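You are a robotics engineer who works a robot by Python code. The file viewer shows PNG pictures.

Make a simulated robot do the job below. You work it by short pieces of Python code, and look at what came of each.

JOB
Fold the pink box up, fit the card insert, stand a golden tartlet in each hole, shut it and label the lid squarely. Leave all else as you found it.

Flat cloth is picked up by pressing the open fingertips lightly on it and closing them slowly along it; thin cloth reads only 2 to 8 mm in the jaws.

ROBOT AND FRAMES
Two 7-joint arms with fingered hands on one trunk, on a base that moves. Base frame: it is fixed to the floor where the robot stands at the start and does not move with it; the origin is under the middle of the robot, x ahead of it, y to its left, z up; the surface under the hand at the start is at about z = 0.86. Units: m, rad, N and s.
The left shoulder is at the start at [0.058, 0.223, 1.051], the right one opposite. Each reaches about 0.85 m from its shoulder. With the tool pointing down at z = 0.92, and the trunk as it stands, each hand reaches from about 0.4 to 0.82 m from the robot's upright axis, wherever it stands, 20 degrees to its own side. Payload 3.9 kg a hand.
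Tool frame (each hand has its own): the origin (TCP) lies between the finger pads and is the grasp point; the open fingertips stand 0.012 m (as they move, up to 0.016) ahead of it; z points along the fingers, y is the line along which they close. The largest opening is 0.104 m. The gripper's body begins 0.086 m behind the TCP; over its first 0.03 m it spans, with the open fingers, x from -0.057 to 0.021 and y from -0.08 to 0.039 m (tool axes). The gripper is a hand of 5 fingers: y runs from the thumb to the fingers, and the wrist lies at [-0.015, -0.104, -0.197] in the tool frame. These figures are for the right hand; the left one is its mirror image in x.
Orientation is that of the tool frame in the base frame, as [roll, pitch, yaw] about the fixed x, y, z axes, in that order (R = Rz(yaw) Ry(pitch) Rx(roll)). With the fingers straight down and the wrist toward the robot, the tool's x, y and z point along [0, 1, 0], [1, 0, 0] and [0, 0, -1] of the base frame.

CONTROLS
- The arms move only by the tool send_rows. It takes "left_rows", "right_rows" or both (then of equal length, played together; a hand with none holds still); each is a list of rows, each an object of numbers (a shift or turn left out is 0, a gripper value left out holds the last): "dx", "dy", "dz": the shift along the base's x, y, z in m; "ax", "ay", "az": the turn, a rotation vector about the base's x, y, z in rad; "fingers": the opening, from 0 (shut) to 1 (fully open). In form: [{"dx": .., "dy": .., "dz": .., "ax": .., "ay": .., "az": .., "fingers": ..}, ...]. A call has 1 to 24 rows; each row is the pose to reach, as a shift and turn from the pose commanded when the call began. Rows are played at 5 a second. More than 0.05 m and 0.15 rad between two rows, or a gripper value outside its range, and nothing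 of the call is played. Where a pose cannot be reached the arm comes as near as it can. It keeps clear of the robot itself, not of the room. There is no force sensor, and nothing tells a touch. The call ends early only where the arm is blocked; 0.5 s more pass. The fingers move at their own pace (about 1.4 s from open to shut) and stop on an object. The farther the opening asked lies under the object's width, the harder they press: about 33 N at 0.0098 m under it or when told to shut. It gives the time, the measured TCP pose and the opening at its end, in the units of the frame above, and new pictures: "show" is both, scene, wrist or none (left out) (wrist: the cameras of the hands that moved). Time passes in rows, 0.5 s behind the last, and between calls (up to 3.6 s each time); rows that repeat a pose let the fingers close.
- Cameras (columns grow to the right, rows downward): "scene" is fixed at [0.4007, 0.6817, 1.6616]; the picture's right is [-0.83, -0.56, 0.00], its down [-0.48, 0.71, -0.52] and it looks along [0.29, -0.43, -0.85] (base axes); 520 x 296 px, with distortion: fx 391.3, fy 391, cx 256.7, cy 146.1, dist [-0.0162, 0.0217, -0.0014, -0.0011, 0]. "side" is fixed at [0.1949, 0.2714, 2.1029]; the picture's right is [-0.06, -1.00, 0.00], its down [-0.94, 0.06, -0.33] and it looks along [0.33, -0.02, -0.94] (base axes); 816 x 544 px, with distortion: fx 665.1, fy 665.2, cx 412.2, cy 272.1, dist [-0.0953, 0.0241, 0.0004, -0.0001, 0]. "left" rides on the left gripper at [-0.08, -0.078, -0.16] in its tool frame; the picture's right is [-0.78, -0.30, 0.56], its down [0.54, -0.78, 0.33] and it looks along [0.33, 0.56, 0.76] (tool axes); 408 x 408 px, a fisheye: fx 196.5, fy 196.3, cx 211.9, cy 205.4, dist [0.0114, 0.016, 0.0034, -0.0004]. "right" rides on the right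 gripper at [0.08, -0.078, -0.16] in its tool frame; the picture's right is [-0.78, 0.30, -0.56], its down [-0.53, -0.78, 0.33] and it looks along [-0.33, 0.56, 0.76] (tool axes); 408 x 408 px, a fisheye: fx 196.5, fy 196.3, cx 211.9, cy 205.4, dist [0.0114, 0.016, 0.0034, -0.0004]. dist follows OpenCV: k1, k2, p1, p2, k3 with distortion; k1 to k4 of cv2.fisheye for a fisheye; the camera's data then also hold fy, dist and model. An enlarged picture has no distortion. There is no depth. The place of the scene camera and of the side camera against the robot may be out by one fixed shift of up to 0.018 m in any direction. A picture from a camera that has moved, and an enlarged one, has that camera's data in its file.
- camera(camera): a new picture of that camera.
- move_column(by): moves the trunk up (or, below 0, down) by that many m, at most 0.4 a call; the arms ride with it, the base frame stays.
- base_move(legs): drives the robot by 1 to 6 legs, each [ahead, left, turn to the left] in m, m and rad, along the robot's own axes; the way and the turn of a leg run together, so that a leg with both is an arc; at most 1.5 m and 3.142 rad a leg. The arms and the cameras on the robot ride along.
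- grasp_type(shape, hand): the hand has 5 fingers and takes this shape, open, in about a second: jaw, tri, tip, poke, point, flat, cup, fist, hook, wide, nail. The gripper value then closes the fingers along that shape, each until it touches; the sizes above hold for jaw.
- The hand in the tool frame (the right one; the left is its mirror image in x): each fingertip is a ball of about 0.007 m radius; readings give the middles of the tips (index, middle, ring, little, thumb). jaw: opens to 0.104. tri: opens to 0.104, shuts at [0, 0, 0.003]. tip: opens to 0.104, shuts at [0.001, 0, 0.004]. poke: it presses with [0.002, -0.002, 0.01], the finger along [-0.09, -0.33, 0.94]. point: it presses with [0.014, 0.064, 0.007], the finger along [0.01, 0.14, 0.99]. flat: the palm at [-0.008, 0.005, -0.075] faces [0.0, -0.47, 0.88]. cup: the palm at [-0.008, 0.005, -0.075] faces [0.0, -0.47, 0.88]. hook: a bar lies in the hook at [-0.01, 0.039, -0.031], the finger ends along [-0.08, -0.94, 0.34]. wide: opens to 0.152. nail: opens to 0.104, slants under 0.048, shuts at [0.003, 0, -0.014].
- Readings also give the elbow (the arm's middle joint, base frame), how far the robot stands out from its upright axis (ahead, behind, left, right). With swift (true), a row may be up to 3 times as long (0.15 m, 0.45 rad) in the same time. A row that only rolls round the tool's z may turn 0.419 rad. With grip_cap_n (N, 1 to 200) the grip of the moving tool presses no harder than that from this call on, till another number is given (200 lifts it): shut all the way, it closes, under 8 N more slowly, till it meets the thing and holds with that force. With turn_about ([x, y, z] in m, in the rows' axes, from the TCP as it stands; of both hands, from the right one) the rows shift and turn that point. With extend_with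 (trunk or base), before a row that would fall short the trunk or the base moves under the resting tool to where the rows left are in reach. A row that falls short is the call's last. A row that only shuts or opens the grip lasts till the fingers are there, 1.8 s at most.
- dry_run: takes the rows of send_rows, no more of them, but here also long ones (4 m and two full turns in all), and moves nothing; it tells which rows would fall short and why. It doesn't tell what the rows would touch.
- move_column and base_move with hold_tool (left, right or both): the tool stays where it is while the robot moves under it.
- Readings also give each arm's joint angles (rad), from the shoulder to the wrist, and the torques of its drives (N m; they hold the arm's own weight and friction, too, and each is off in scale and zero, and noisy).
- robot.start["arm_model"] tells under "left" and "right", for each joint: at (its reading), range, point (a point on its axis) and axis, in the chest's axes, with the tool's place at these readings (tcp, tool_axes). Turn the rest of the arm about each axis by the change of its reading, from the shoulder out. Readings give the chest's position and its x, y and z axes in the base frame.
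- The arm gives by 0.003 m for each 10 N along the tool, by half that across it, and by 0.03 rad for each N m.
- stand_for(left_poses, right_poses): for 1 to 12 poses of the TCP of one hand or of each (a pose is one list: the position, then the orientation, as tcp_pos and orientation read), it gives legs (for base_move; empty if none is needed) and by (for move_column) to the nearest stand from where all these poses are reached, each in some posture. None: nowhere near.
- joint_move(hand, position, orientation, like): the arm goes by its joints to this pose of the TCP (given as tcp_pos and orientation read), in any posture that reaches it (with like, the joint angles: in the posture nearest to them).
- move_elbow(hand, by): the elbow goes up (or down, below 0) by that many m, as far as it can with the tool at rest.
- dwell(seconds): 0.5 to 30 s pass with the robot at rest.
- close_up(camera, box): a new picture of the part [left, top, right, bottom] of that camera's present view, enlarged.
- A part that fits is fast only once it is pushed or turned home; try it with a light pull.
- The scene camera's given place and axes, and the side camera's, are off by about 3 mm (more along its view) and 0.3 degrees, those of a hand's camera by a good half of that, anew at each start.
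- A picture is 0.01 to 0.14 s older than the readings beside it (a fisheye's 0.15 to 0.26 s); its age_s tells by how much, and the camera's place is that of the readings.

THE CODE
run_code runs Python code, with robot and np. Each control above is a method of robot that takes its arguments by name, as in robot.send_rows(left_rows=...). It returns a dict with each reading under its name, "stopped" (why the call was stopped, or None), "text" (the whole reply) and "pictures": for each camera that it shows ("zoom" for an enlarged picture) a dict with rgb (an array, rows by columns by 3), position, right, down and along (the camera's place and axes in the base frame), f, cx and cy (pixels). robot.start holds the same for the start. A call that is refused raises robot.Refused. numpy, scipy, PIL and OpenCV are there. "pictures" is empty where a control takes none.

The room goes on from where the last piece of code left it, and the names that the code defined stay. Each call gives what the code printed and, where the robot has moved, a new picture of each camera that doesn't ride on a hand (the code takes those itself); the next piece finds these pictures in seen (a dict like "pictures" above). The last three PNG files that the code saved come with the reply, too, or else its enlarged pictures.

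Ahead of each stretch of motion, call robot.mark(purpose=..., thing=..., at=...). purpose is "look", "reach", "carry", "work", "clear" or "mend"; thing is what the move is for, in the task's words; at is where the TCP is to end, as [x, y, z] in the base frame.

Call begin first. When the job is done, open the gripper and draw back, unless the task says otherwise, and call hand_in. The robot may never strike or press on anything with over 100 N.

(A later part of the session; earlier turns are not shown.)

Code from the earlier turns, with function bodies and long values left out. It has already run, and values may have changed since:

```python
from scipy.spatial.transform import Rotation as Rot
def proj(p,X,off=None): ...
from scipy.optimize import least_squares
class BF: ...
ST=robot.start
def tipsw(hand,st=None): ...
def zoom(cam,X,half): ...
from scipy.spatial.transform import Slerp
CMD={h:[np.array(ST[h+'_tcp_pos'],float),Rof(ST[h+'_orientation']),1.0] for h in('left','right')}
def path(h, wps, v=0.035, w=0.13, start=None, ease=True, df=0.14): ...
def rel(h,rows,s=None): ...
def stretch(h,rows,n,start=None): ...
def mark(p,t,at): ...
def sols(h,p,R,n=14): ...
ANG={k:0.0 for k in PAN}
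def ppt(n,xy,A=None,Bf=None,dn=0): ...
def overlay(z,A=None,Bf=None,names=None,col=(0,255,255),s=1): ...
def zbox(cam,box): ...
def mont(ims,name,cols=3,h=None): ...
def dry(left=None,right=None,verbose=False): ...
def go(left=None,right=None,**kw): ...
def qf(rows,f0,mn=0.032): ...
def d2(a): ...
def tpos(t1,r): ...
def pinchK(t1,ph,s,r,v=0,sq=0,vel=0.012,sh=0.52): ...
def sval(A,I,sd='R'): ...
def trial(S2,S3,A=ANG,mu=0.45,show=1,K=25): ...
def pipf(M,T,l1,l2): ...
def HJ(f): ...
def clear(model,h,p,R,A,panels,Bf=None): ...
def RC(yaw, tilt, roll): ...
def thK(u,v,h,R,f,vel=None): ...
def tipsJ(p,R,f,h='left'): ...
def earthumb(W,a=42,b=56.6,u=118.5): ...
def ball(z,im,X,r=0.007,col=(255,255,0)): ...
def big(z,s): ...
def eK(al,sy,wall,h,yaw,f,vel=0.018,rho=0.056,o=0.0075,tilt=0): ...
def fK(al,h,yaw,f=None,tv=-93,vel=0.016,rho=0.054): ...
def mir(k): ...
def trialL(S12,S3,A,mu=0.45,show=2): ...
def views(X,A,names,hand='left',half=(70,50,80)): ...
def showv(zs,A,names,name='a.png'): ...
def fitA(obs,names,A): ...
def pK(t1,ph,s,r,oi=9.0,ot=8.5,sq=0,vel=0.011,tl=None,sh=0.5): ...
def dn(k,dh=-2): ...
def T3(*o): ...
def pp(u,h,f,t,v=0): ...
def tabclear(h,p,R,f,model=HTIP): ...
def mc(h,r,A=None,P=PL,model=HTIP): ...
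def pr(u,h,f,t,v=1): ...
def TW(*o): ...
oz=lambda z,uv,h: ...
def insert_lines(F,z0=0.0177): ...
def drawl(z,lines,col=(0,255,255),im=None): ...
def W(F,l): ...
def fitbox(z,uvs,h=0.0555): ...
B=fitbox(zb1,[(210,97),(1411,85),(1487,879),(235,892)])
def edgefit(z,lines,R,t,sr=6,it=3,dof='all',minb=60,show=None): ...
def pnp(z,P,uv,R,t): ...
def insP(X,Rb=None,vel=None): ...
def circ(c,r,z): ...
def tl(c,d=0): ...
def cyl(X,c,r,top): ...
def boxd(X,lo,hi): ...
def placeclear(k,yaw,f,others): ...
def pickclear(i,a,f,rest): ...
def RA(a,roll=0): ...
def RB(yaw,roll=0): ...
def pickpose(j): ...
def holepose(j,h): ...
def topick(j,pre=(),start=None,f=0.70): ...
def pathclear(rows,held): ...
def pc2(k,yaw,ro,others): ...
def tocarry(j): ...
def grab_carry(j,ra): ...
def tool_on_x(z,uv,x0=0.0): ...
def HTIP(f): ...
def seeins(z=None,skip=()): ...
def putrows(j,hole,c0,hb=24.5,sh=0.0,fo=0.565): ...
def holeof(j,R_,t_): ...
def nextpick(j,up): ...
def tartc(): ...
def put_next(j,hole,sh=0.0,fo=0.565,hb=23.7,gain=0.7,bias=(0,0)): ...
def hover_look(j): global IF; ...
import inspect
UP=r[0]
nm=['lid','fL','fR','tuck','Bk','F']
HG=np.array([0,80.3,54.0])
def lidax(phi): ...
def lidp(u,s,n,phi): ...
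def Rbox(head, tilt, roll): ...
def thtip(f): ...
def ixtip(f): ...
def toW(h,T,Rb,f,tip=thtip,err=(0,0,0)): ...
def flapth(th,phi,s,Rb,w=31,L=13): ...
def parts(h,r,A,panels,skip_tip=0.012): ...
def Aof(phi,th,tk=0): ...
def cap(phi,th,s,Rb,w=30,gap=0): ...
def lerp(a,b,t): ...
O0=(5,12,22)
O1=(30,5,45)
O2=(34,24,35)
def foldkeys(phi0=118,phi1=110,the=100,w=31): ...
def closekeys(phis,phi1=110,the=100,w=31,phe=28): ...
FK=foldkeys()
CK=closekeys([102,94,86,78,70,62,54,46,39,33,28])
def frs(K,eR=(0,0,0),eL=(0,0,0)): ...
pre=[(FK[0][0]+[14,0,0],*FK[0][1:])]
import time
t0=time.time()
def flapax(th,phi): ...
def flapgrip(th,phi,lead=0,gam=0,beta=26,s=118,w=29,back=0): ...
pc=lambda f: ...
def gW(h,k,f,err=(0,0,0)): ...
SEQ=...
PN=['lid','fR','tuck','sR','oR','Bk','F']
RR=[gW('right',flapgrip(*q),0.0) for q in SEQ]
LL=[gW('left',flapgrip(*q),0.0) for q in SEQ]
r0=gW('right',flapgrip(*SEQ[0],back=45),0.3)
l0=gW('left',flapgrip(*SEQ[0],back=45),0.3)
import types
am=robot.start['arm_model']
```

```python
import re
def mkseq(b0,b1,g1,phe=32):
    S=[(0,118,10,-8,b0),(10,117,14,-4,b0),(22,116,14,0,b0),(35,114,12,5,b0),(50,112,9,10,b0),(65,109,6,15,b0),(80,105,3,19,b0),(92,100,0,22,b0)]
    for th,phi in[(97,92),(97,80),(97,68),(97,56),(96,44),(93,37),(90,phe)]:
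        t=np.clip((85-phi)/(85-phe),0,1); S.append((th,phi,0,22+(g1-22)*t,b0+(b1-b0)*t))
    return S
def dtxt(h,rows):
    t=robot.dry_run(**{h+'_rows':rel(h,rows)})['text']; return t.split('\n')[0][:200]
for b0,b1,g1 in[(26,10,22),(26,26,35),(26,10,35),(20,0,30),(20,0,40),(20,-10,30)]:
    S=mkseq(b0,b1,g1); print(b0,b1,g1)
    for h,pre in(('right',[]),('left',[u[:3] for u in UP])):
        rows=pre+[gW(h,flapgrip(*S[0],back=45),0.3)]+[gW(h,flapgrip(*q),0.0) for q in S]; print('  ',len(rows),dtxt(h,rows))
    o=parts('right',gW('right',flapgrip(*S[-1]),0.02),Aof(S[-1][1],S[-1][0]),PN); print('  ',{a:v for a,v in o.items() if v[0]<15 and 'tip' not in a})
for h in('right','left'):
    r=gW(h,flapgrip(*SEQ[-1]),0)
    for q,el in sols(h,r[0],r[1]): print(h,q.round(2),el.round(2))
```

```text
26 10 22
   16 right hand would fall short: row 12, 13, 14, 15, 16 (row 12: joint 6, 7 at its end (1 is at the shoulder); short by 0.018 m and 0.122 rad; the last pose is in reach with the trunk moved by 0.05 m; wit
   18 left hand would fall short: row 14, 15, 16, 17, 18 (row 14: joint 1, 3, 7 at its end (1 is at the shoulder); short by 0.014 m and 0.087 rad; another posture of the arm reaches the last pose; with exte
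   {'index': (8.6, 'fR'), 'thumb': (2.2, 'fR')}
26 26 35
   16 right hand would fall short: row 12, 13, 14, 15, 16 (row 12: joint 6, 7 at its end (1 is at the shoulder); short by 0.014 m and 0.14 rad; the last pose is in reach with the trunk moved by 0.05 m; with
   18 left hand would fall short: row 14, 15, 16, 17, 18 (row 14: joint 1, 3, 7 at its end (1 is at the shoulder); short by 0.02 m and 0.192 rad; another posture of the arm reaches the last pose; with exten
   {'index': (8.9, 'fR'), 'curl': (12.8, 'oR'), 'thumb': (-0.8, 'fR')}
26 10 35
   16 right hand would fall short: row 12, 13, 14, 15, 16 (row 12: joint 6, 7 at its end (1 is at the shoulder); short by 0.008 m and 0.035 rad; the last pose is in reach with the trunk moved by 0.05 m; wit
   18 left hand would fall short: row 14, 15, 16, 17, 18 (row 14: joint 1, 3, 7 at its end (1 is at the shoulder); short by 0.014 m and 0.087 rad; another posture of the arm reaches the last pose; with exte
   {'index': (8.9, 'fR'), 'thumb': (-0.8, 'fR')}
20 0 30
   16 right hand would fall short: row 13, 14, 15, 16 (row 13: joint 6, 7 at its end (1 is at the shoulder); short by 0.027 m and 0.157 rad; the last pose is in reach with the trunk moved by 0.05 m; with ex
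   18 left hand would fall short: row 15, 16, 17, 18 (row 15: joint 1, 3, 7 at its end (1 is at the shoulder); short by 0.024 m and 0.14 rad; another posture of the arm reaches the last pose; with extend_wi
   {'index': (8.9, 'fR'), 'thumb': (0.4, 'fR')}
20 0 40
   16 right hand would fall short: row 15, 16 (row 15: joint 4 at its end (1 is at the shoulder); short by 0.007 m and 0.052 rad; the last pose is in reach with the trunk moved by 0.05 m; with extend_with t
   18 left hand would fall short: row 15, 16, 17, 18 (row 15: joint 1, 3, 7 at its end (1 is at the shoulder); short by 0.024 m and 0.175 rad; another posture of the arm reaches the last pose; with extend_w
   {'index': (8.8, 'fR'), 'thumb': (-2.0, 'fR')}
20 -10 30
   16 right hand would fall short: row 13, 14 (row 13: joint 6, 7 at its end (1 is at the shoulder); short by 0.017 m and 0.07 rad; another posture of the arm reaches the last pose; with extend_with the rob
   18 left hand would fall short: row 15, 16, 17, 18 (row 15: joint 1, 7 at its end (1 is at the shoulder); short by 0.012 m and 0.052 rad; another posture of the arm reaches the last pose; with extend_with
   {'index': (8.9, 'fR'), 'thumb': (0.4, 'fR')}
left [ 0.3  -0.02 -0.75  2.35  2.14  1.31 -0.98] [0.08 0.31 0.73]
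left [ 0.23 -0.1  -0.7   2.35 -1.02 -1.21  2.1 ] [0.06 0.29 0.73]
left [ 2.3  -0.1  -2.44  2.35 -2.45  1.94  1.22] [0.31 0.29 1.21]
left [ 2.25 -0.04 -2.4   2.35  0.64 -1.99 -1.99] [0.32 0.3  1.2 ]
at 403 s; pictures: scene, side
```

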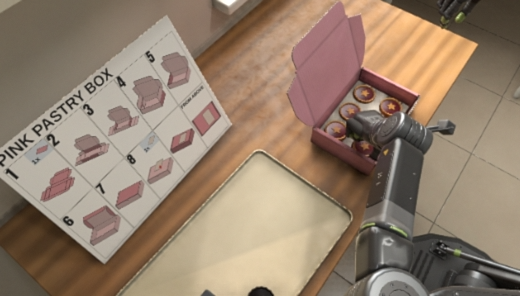

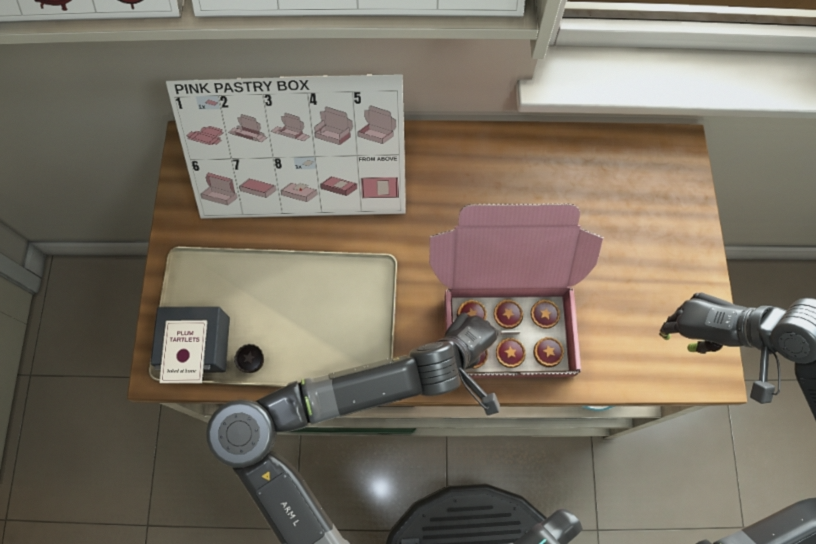

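```python
eR=np.array([-0.5,3,1.]); eL=np.array([-2.5,2.7,0.5]); EH={'right':eR,'left':eL}
BT=52; SP=108
X1=[(0,118,8,0),(12,117.5,6,0),(25,117,0,0),(40,116,-8,0),(56,115,-18,0),(72,114,-27,0)]
def g1(q,back=0): return flapgrip(*q,beta=BT,s=SP,w=29,back=back)
def appr(h):
    e=EH[h]; k=g1(X1[0]); Rg=gW(h,k,0.3,e)[1]; sg=1 if h=='right' else -1
    wps=[]
    if h=='left':
        wps+=list(UP); Rm=Slerp([0,1],Rot.from_matrix([UP[-1][1],Rg]))
        wps+=[(B.w(-0.125,-0.005,0.135),Rm(0.3).as_matrix(),0.45,0.04),(B.w(-0.195,0.085,0.185),Rm(0.85).as_matrix(),0.3,0.04)]
    else:
        Rm=Slerp([0,1],Rot.from_matrix([CMD[h][1],Rg])); wps+=[(B.w(0.215,0.085,0.195),Rm(0.85).as_matrix(),0.3,0.025)]
    wps+=[gW(h,g1(X1[0],52),0.3,e)+(0.03,),gW(h,g1(X1[0],25),0.3,e)+(0.018,),gW(h,k,0.3,e)+(0.014,)]
    return qf(path(h,wps),CMD[h][2])
AL=appr('left'); AR=appr('right'); print(len(AL),len(AR))
PA=['lid','fR','fL','tuck','sR','oR','sL','oL','iL','Bk','F']
for h,rows in(('left',AL),('right',AR)):
    print(h,[min((v[0],a,v[1]) for a,v in parts(h,r,ANG,PA).items()) for r in rows])
for q in X1:
    k=g1(q); print(q,k[0].round(0),'z',k[1][:,2].round(2),'y',k[1][:,1].round(2),{a:v for a,v in parts('right',gW('right',k,0.02),Aof(q[1],q[0]),PA).items() if v[0]<15 and 'tip' not in a})
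for h,rows in(('left',AL),('right',AR)):
    print(dtxt(h,rows[::2]+[gW(h,g1(q),0,EH[h]) for q in X1]+[toW(h,*k[:3]) for k in (FK[4],FK[-1],CK[3],CK[7],CK[-1])]))
```

```text
19 18
left [(3.3, 'thumb', 'sL'), (5.4, 'thumb', 'iL'), (18.2, 'thumb_tip', 'sL'), (35.8, 'thumb_tip', 'iL'), (49.1, 'thumb_tip', 'sL'), (61.9, 'index_tip', 'sL'), (70.1, 'index_tip', 'sL'), (69.3, 'index', 'fL'), (60.9, 'index', 'fL'), (56.8, 'index', 'fL'), (55.6, 'index', 'fL'), (55.1, 'index', 'fL'), (46.7, 'index_tip', 'fL'), (32.6, 'index_tip', 'fL'), (31.0, 'thumb_tip', 'fL'), (19.9, 'thumb_tip', 'fL'), (14.3, 'thumb_tip', 'fL'), (12.8, 'thumb_tip', 'fL'), (12.2, 'thumb_tip', 'fL')]
right [(161.1, 'index_tip', 'sR'), (165.1, 'index_tip', 'sR'), (159.4, 'index', 'fR'), (151.3, 'index', 'fR'), (141.8, 'index', 'fR'), (131.1, 'index', 'fR'), (119.9, 'index', 'fR'), (108.8, 'index', 'fR'), (98.0, 'index', 'fR'), (85.8, 'index_tip', 'fR'), (72.1, 'index_tip', 'fR'), (58.6, 'index_tip', 'fR'), (40.0, 'index_tip', 'fR'), (27.3, 'thumb_tip', 'fR'), (13.4, 'thumb_tip', 'fR'), (8.4, 'thumb_tip', 'fR'), (8.4, 'thumb_tip', 'fR'), (8.4, 'thumb_tip', 'fR')]
(0, 118, 8, 0) [138. 131. 149.] z [-0.78 -0.19 -0.6 ] y [ 0.14  0.87 -0.46] {'index': (5.1, 'fR'), 'curl': (11.7, 'fR'), 'thumb': (6.3, 'fR')}
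(12, 117.5, 6, 0) [137. 125. 153.] z [-0.75 -0.07 -0.66] y [ 0.31  0.84 -0.44] {'index': (5.4, 'fR'), 'curl': (11.8, 'fR'), 'thumb': (6.2, 'fR')}
(25, 117, 0, 0) [135. 118. 156.] z [-0.71  0.02 -0.7 ] y [ 0.42  0.81 -0.41] {'index': (6.1, 'fR'), 'curl': (12.2, 'fR'), 'thumb': (5.7, 'fR')}
(40, 116, -8, 0) [131. 111. 159.] z [-0.67  0.11 -0.74] y [ 0.53  0.76 -0.37] {'index': (6.9, 'fR'), 'curl': (13.1, 'fR'), 'thumb': (4.8, 'fR')}
(56, 115, -18, 0) [125. 104. 162.] z [-0.62  0.18 -0.76] y [ 0.62  0.71 -0.33] {'index': (7.5, 'fR'), 'curl': (14.8, 'fR'), 'thumb': (3.4, 'fR')}
(72, 114, -27, 0) [117.  99. 164.] z [-0.56  0.26 -0.79] y [ 0.71  0.65 -0.29] {'index': (7.6, 'fR'), 'thumb': (1.7, 'fR')}
every row is in reach
every row is in reach
at 403 s; pictures: scene, side
```

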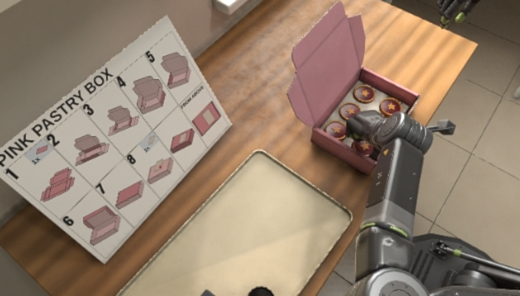

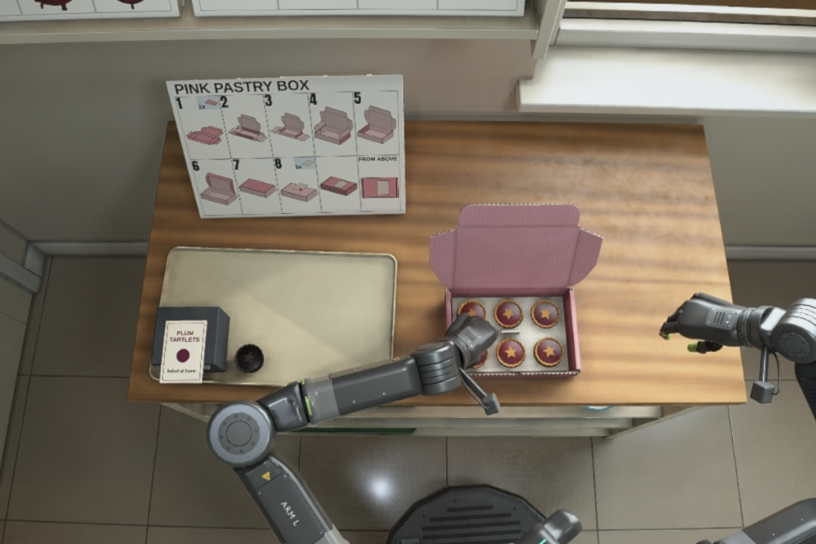

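```python
EH['right']=np.array([-0.5,0.,2.])
AR=stretch('right',appr('right'),len(AL)); EH['right']=eR
mark('reach','lid flaps of the pink box',AL[-1][0])
go(AL,AR)
def tipsB(h): return (B.l(tipsw(h)[[0,4]])*1000)
def tolid(X,phi): es,en=lidax(phi); D=np.atleast_2d(X)-HG; return np.c_[D[:,0],D@es,D@en]
for h in('left','right'): print(h,tolid(tipsB(h),118).round(1))
ims=[]
for h,sg in(('left',-1),('right',1)):
    X=B.w(*(lidp(sg*138,108,0,118)/1000)); z=zoom(h,X,90); ims.append(overlay(z,names=['lid','fL','fR','tuck'],s=1.5))
ims.append(zbox('side',[420,195,610,385])['rgb'])
mont(ims,'a.png',3,560)
```

```text
left tcp [0.6204 0.1948 1.0128] err mm [-1.5 -0.6  1.3] rot [0.2 0.2 0.1] w 0.0323 elbow [0.3061, 0.4942, 1.113] q [1.97, 0.574, -1.578, 1.152, 2.004, -1.108, 1.124]
right tcp [ 0.6035 -0.0866  1.0105] err mm [-2.9 -0.7 -2.5] rot [-0.  -0.2 -0.1] w 0.0316 elbow [0.2578, -0.3405, 1.1042] q [1.981, 0.826, -1.58, 1.257, 2.011, -1.141, 1.072]
t 407.5 chest [-0.009, 0.1098, 1.0551]
left [[-142.2  108.5  -23.3]
 [-136.1  110.    21.7]]
right [[140.3 105.8 -21.5]
 [134.8 105.6  26.1]]
at 408 s; pictures: scene, side, a.png
```

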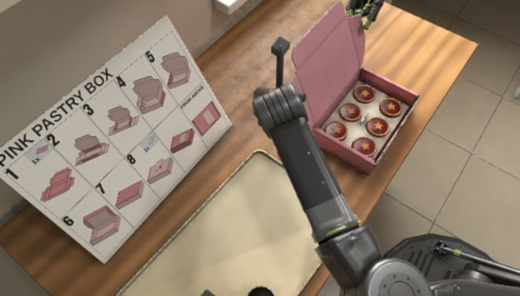

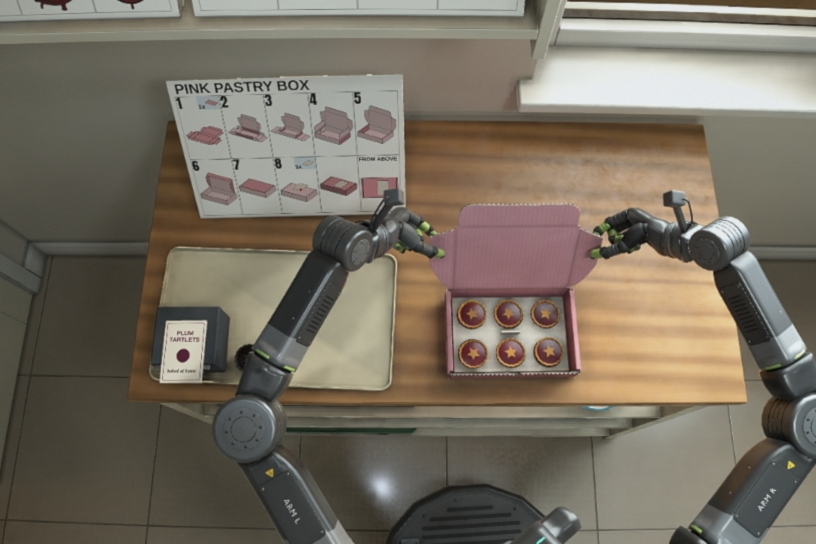

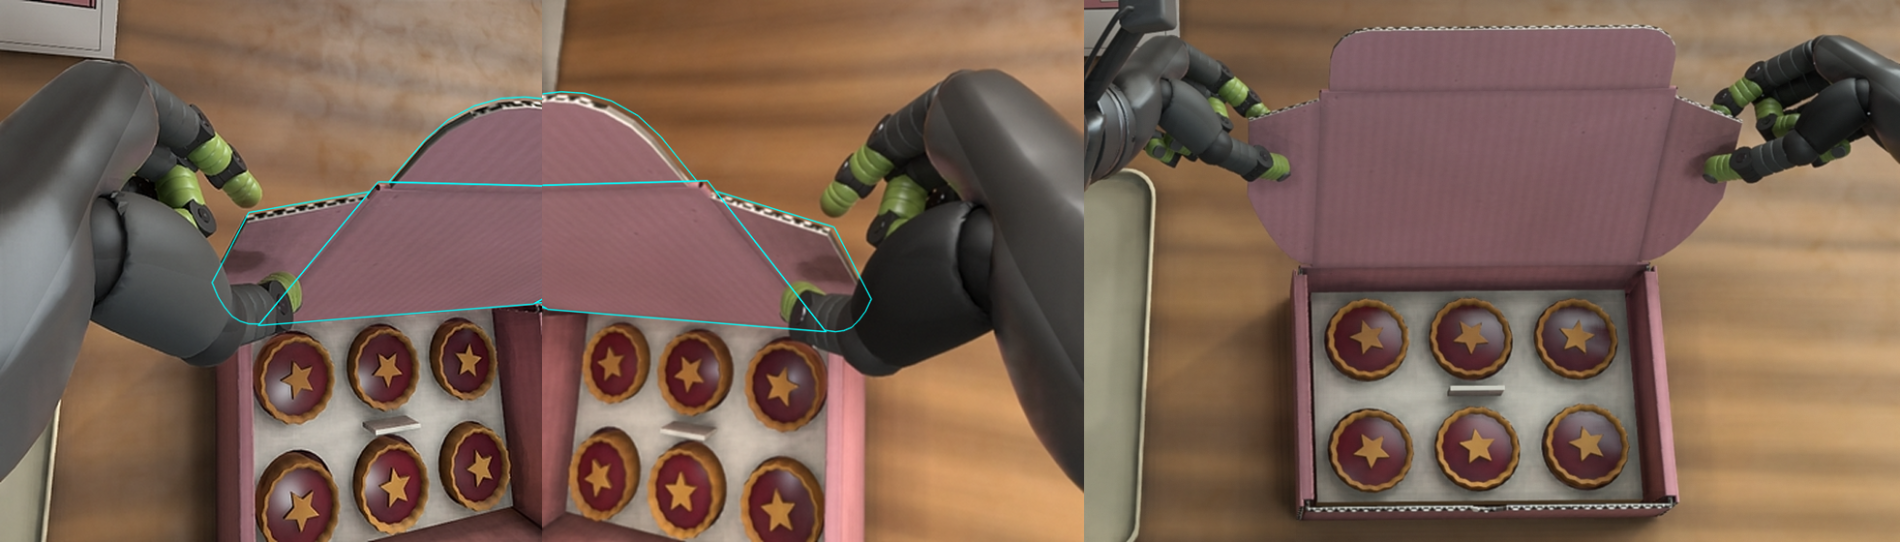

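```python
EH['right']=np.array([-1.5,2.,2.5]); EH['left']=np.array([-2.0,2.0,0.])
mark('work','lid flaps of the pink box',gW('left',g1(X1[-1]),0,EH['left'])[0])
go([(*CMD['left'][:2],0.0)],[(*CMD['right'][:2],0.0)],quiet=True,grip_cap_n=20)
print(ST['left_width'],ST['right_width'])
for h in('left','right'): print(h,tolid(tipsB(h),118).round(1))
ok=all(ST[h+'_width']<0.008 for h in('left','right'))
if ok:
    rows={h:path(h,[gW(h,g1(q),0,EH[h])+(0.009,) for q in X1[1:]],w=0.1) for h in('left','right')}
    n=max(len(r) for r in rows.values()); print(n)
    go(stretch('left',rows['left'],n),stretch('right',rows['right'],n))
    for h in('left','right'): print(h,tolid(tipsB(h),114).round(1))
    A=Aof(114,72); ims=[]
    for h,sg in(('left',-1),('right',1)):
        X=B.w(*(lidp(sg*120,108,20,114)/1000)); z=zoom(h,X,90); ims.append(overlay(z,A,names=['lid','fL','fR','tuck'],s=1.5))
    ims.append(overlay(zbox('side',[420,195,610,385]),A,names=nm))
    mont(ims,'a.png',3,560)
```

```text
0.0 0.0002
left [[-138.1  111.6   -6.5]
 [-137.4  111.1    6.2]]
right [[136.4 107.5  -3.2]
 [137.1 106.3   9.8]]
8
left tcp [0.5847 0.1826 1.0267] err mm [-2.2  6.7  0.5] rot [0.2 0.3 0.6] w 0.0 elbow [0.28, 0.4743, 1.2052] q [2.304, 0.51, -1.883, 1.6, 1.517, -1.194, 2.197]
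right tcp [ 0.5746 -0.0705  1.0283] err mm [-1.5 -7.5 -0.4] rot [-0.1 -0.1 -0.7] w 0.0002 elbow [0.2416, -0.3278, 1.1778] q [2.3, 0.775, -1.85, 1.719, 1.452, -1.265, 2.14]
t 412.0 chest [-0.0103, 0.1082, 1.0573]
left [[-130.8  108.    20. ]
 [-128.4  108.8   31. ]]
right [[126.5 109.9  22.2]
 [118.1 111.9  33.1]]
at 412 s; pictures: scene, side, a.png
```

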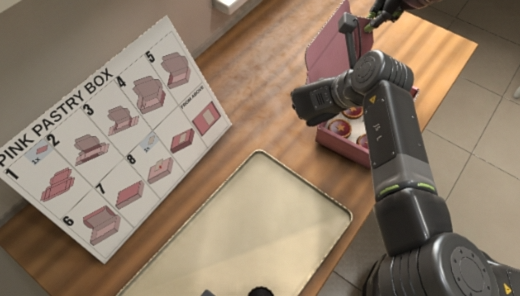

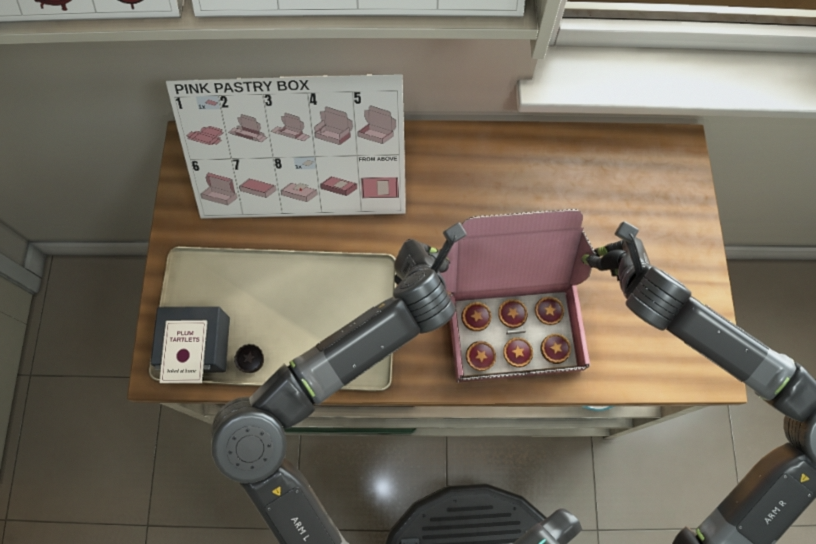

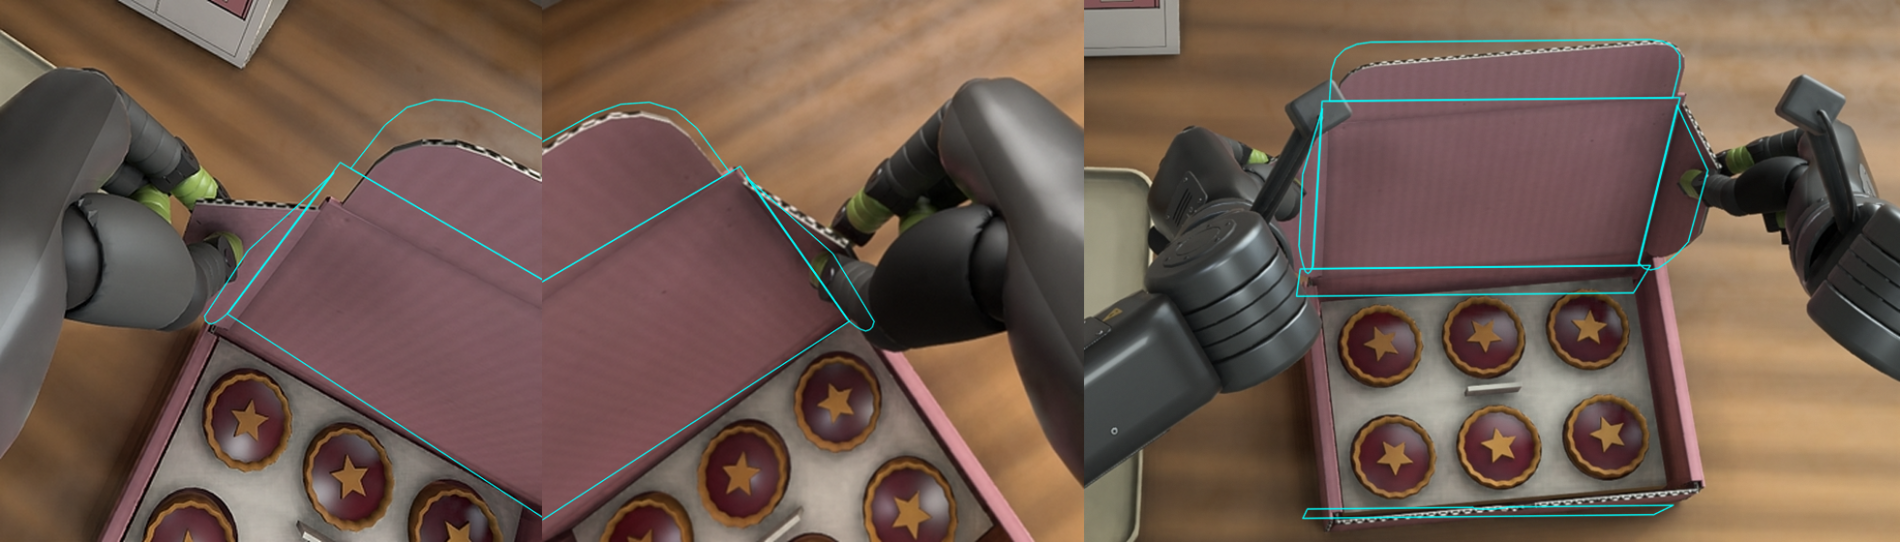

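```python
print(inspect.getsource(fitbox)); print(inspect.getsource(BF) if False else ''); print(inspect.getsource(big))
zd=zbox('side',[420,195,610,385]); 
zl=zoom('left',B.w(*(lidp(-110,90,20,114)/1000)),80); zr=zoom('right',B.w(*(lidp(110,90,20,114)/1000)),80)
ZD=big(zd,2); ZL=big(zl,2); ZR=big(zr,2)
print(ZD['rgb'].shape,ZL['rgb'].shape)
from PIL import Image
Image.fromarray(ZD['rgb']).save('a.png'); Image.fromarray(np.hstack([ZL['rgb'],ZR['rgb']])).save('b.png')
print(ST['left_fingertips'],ST['right_fingertips'])
```

```text
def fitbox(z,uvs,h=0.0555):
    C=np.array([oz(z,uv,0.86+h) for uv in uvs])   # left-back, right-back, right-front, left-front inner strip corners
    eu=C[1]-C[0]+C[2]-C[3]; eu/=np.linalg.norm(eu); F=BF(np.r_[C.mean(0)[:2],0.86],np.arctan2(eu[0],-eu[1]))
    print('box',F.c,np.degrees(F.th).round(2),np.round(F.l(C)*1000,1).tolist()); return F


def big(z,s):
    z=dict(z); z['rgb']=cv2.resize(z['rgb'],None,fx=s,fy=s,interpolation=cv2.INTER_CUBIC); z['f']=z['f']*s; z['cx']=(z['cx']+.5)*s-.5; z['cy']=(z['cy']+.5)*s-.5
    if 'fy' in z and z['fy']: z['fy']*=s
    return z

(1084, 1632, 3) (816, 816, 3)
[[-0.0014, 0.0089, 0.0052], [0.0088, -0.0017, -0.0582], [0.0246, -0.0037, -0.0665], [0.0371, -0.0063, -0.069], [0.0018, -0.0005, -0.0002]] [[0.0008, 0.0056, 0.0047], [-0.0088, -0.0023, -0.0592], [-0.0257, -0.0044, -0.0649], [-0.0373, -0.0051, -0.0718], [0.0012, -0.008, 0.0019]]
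at 412 s; pictures: a.png, b.png
```

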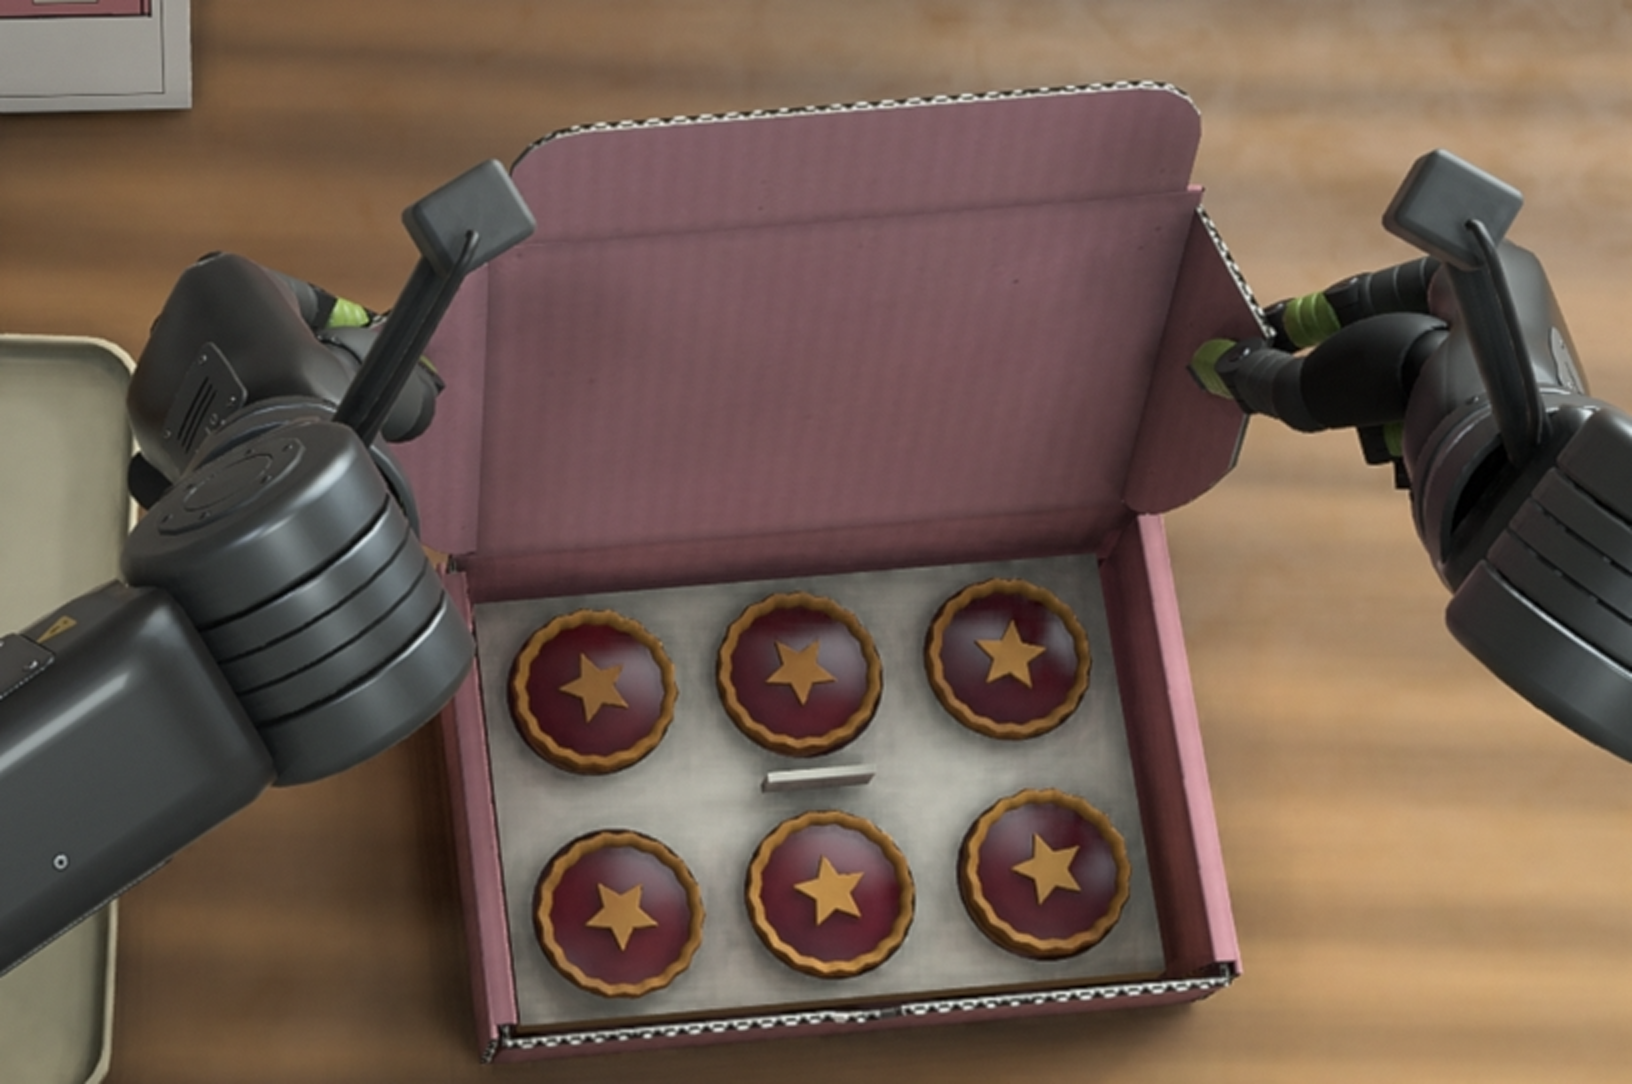

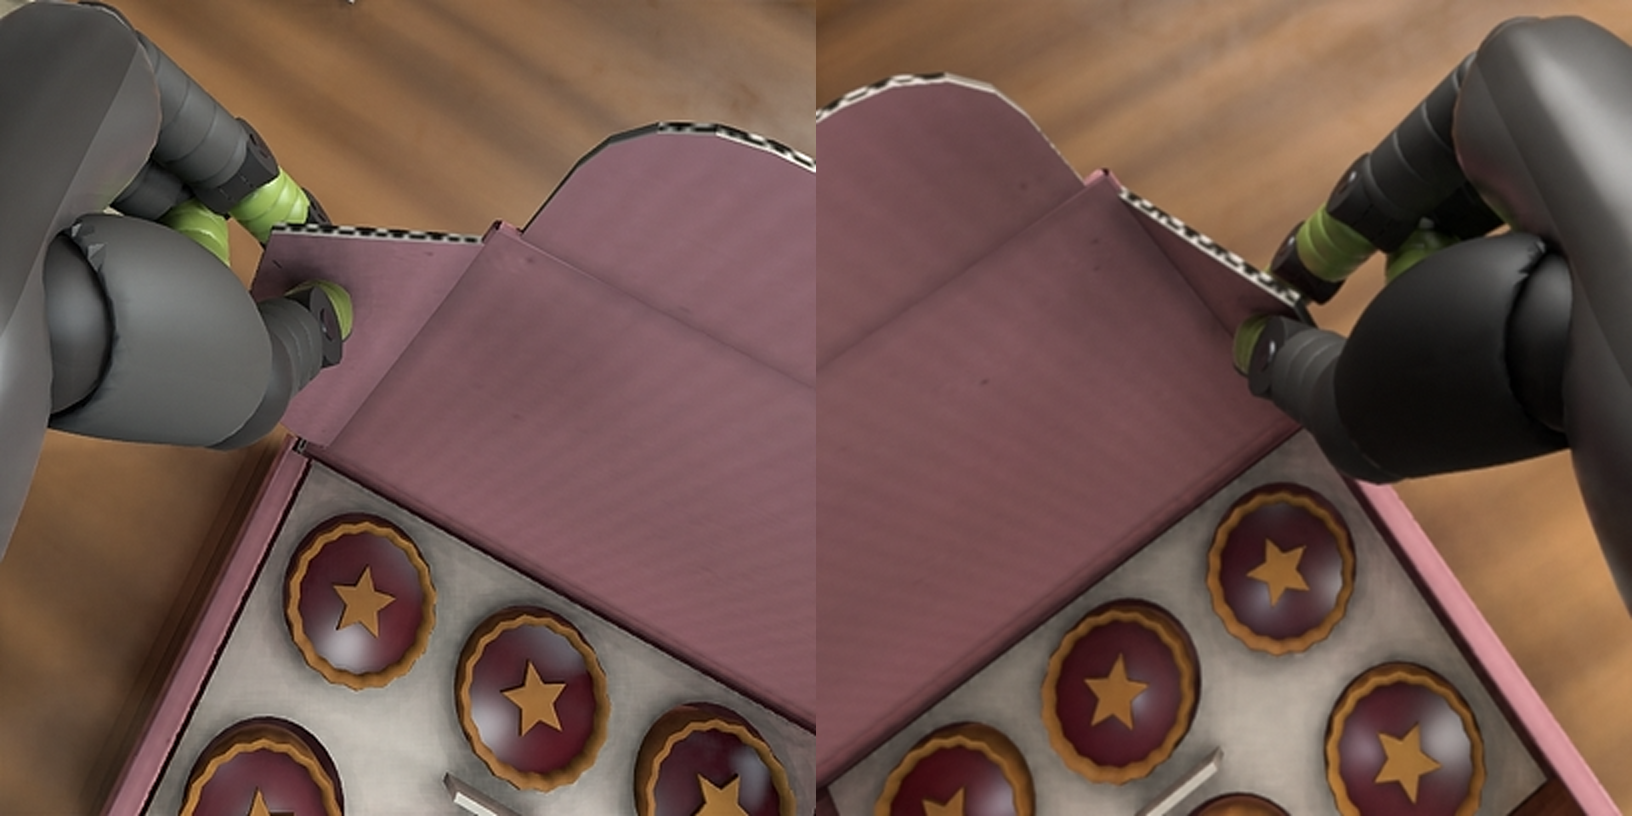

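```python
def fitall(obs,names,A,B0,hand_off=(-2,0.5,1.5),free_box=True):
    # obs: (z, panel or 'B', point, uv, is_hand)
    def un(x): return BF(np.r_[B0.c[:2]+x[:2]/1000,0.86],B0.th+np.radians(x[2])),{**A,**dict(zip(names,x[3:]))}
    def rs(x):
        Bf,a=un(x); o=[]
        for z,n,p,uv,hd in obs:
            X=Bf.w(*(np.array(p)/1000))[None] if n=='B' else ppt(n,np.array([p],float),a,Bf)
            if hd: X=X+Bf.M@np.array(hand_off)/1000
            d=np.linalg.norm(X[0]-z['position']); o.append((proj(z,X)[0]-uv)*d/z['f']*1000)
        return np.concatenate(o+[x[:3]*(0.001 if free_box else 100)])
    s=least_squares(rs,np.r_[0,0,0,[A[n] for n in names]].astype(float),loss='soft_l1'); Bf,a=un(s.x)
    print('box',Bf.c.round(4),np.degrees(Bf.th).round(2),{n:round(float(a[n]),1) for n in names},s.fun[:-3].round(1)); return Bf,a
obs=[(ZD,'B',(-112.3,75,55.5),(466,573),0),(ZD,'B',(112.3,75,55.5),(1138,516),0),(ZD,'B',(112.3,-75,55.5),(1215,963),0),(ZD,'B',(-112.3,-75,55.5),(517,1022),0),
(ZD,'lid',(108.5,282.5),(1201,188),0),(ZD,'fR',(152,261),(1272,338),0),(ZD,'fR',(152,198),(1232,466),0),(ZD,'lid',(-108.5,130.5),(474,555),0),
(ZL,'lid',(-108.5,282.5),(497,224),1),(ZL,'fL',(-152,261),(272,230),1),(ZR,'lid',(108.5,282.5),(1104-816,172),1),(ZR,'fR',(152,261),(1302-816,303),1)]
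B1,A1=fitall(obs,['lid','fL','fR'],Aof(114,40),B)
mont([overlay(ZD,A1,B1,names=nm+['sL','sR']),overlay(ZL,A1,B1,names=nm),overlay(ZR,A1,B1,names=nm)],'a.png',3,560)
for h in('left','right'): print(h,tolid(B1.l(tipsw(h)[[0,4]])*1000,93-A1['lid']).round(1),ST[h+'_joint torques'])
```

```text
box [0.4815 0.0473 0.86  ] 1.68 {'lid': -16.8, 'fL': 17.4, 'fR': 69.3} [ 0.  -0.5 -0.1  0.2  0.1 -0.6 -0.3 -0.4  0.2  2.1 -0.2  0.1  0.6  1.1  0.6  1.  -1.4 -0.4 -0.6 -0.1  1.2 -1.8 -2.4 -1.1]
left [[-134.5  112.3    3.1]
 [-132.9  114.    14.2]] [14.91, -5.07, 8.89, -1.82, 0.39, 2.18, -0.17]
right [[121.9 107.9  23.2]
 [112.9 111.   33.4]] [15.83, -7.72, 9.27, 0.81, 0.36, 2.45, 0.06]
at 412 s; pictures: a.png
```

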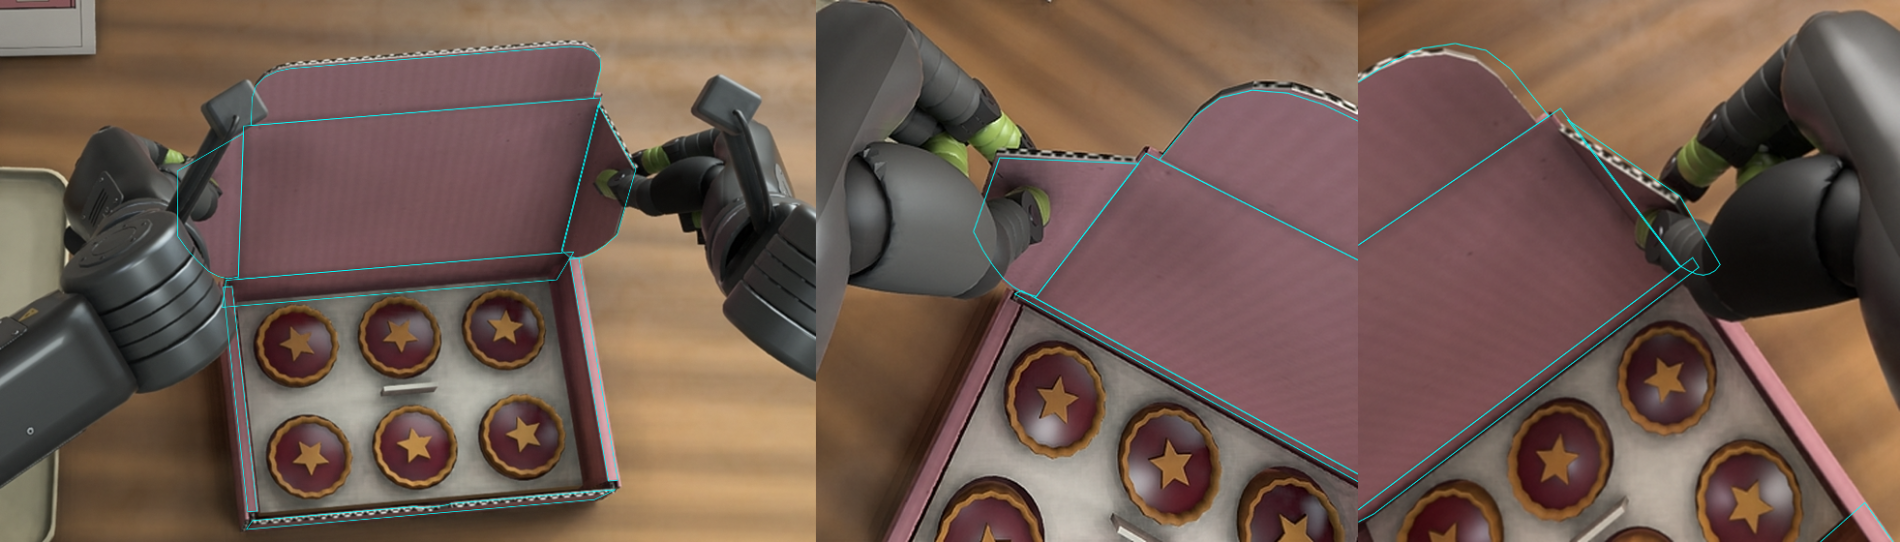

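```python
pl,Rl,_=CMD['left']; pr_,Rr,_=CMD['right']
es=B.M@lidax(112)[0]
Rl2=Rot.from_rotvec(es*np.radians(12)).as_matrix()@Rl
print('check y',(B.M.T@Rl[:,1]).round(2),(B.M.T@Rl2[:,1]).round(2))
L=path('left',[(pl+B.M@np.array([0.010,-0.004,0.001]),Rl2,0,0.003)],w=0.07); Rw=stretch('right',[(pr_+B.M@np.array([-0.005,0,0]),Rr,0)],len(L))
mark('work','left lid flap',L[-1][0]); print(len(L))
go(L,Rw)
ZD=big(zbox('side',[420,195,610,385]),2); ZL=big(zoom('left',B.w(*(lidp(-110,90,20,114)/1000)),80),2); ZR=big(zoom('right',B.w(*(lidp(110,90,20,114)/1000)),80),2)
Image.fromarray(ZD['rgb']).save('a.png'); Image.fromarray(np.hstack([ZL['rgb'],ZR['rgb']])).save('b.png')
print(ST['left_joint torques'],ST['right_joint torques'])
```

```text
check y [-0.71  0.65 -0.29] [-0.84  0.5  -0.23]
5
left tcp [0.5808 0.1707 1.0279] err mm [-1.7  4.6  0.7] rot [ 0.5 -0.2  0.9] w 0.0 elbow [0.2864, 0.4344, 1.2245] q [2.347, 0.375, -1.918, 1.58, 1.487, -1.349, 2.428]
right tcp [ 0.5757 -0.0648  1.0267] err mm [-0.6 -6.8 -2. ] rot [-0.3  0.  -0.8] w 0.0002 elbow [0.2384, -0.3256, 1.1802] q [2.299, 0.759, -1.848, 1.719, 1.447, -1.271, 2.154]
t 413.6 chest [-0.0108, 0.1072, 1.057]
[14.59, -2.4, 7.45, -3.37, -0.23, 1.55, -0.08] [15.35, -6.7, 9.32, -0.02, 0.4, 2.34, 0.06]
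at 414 s; pictures: scene, side, a.png, b.png
```

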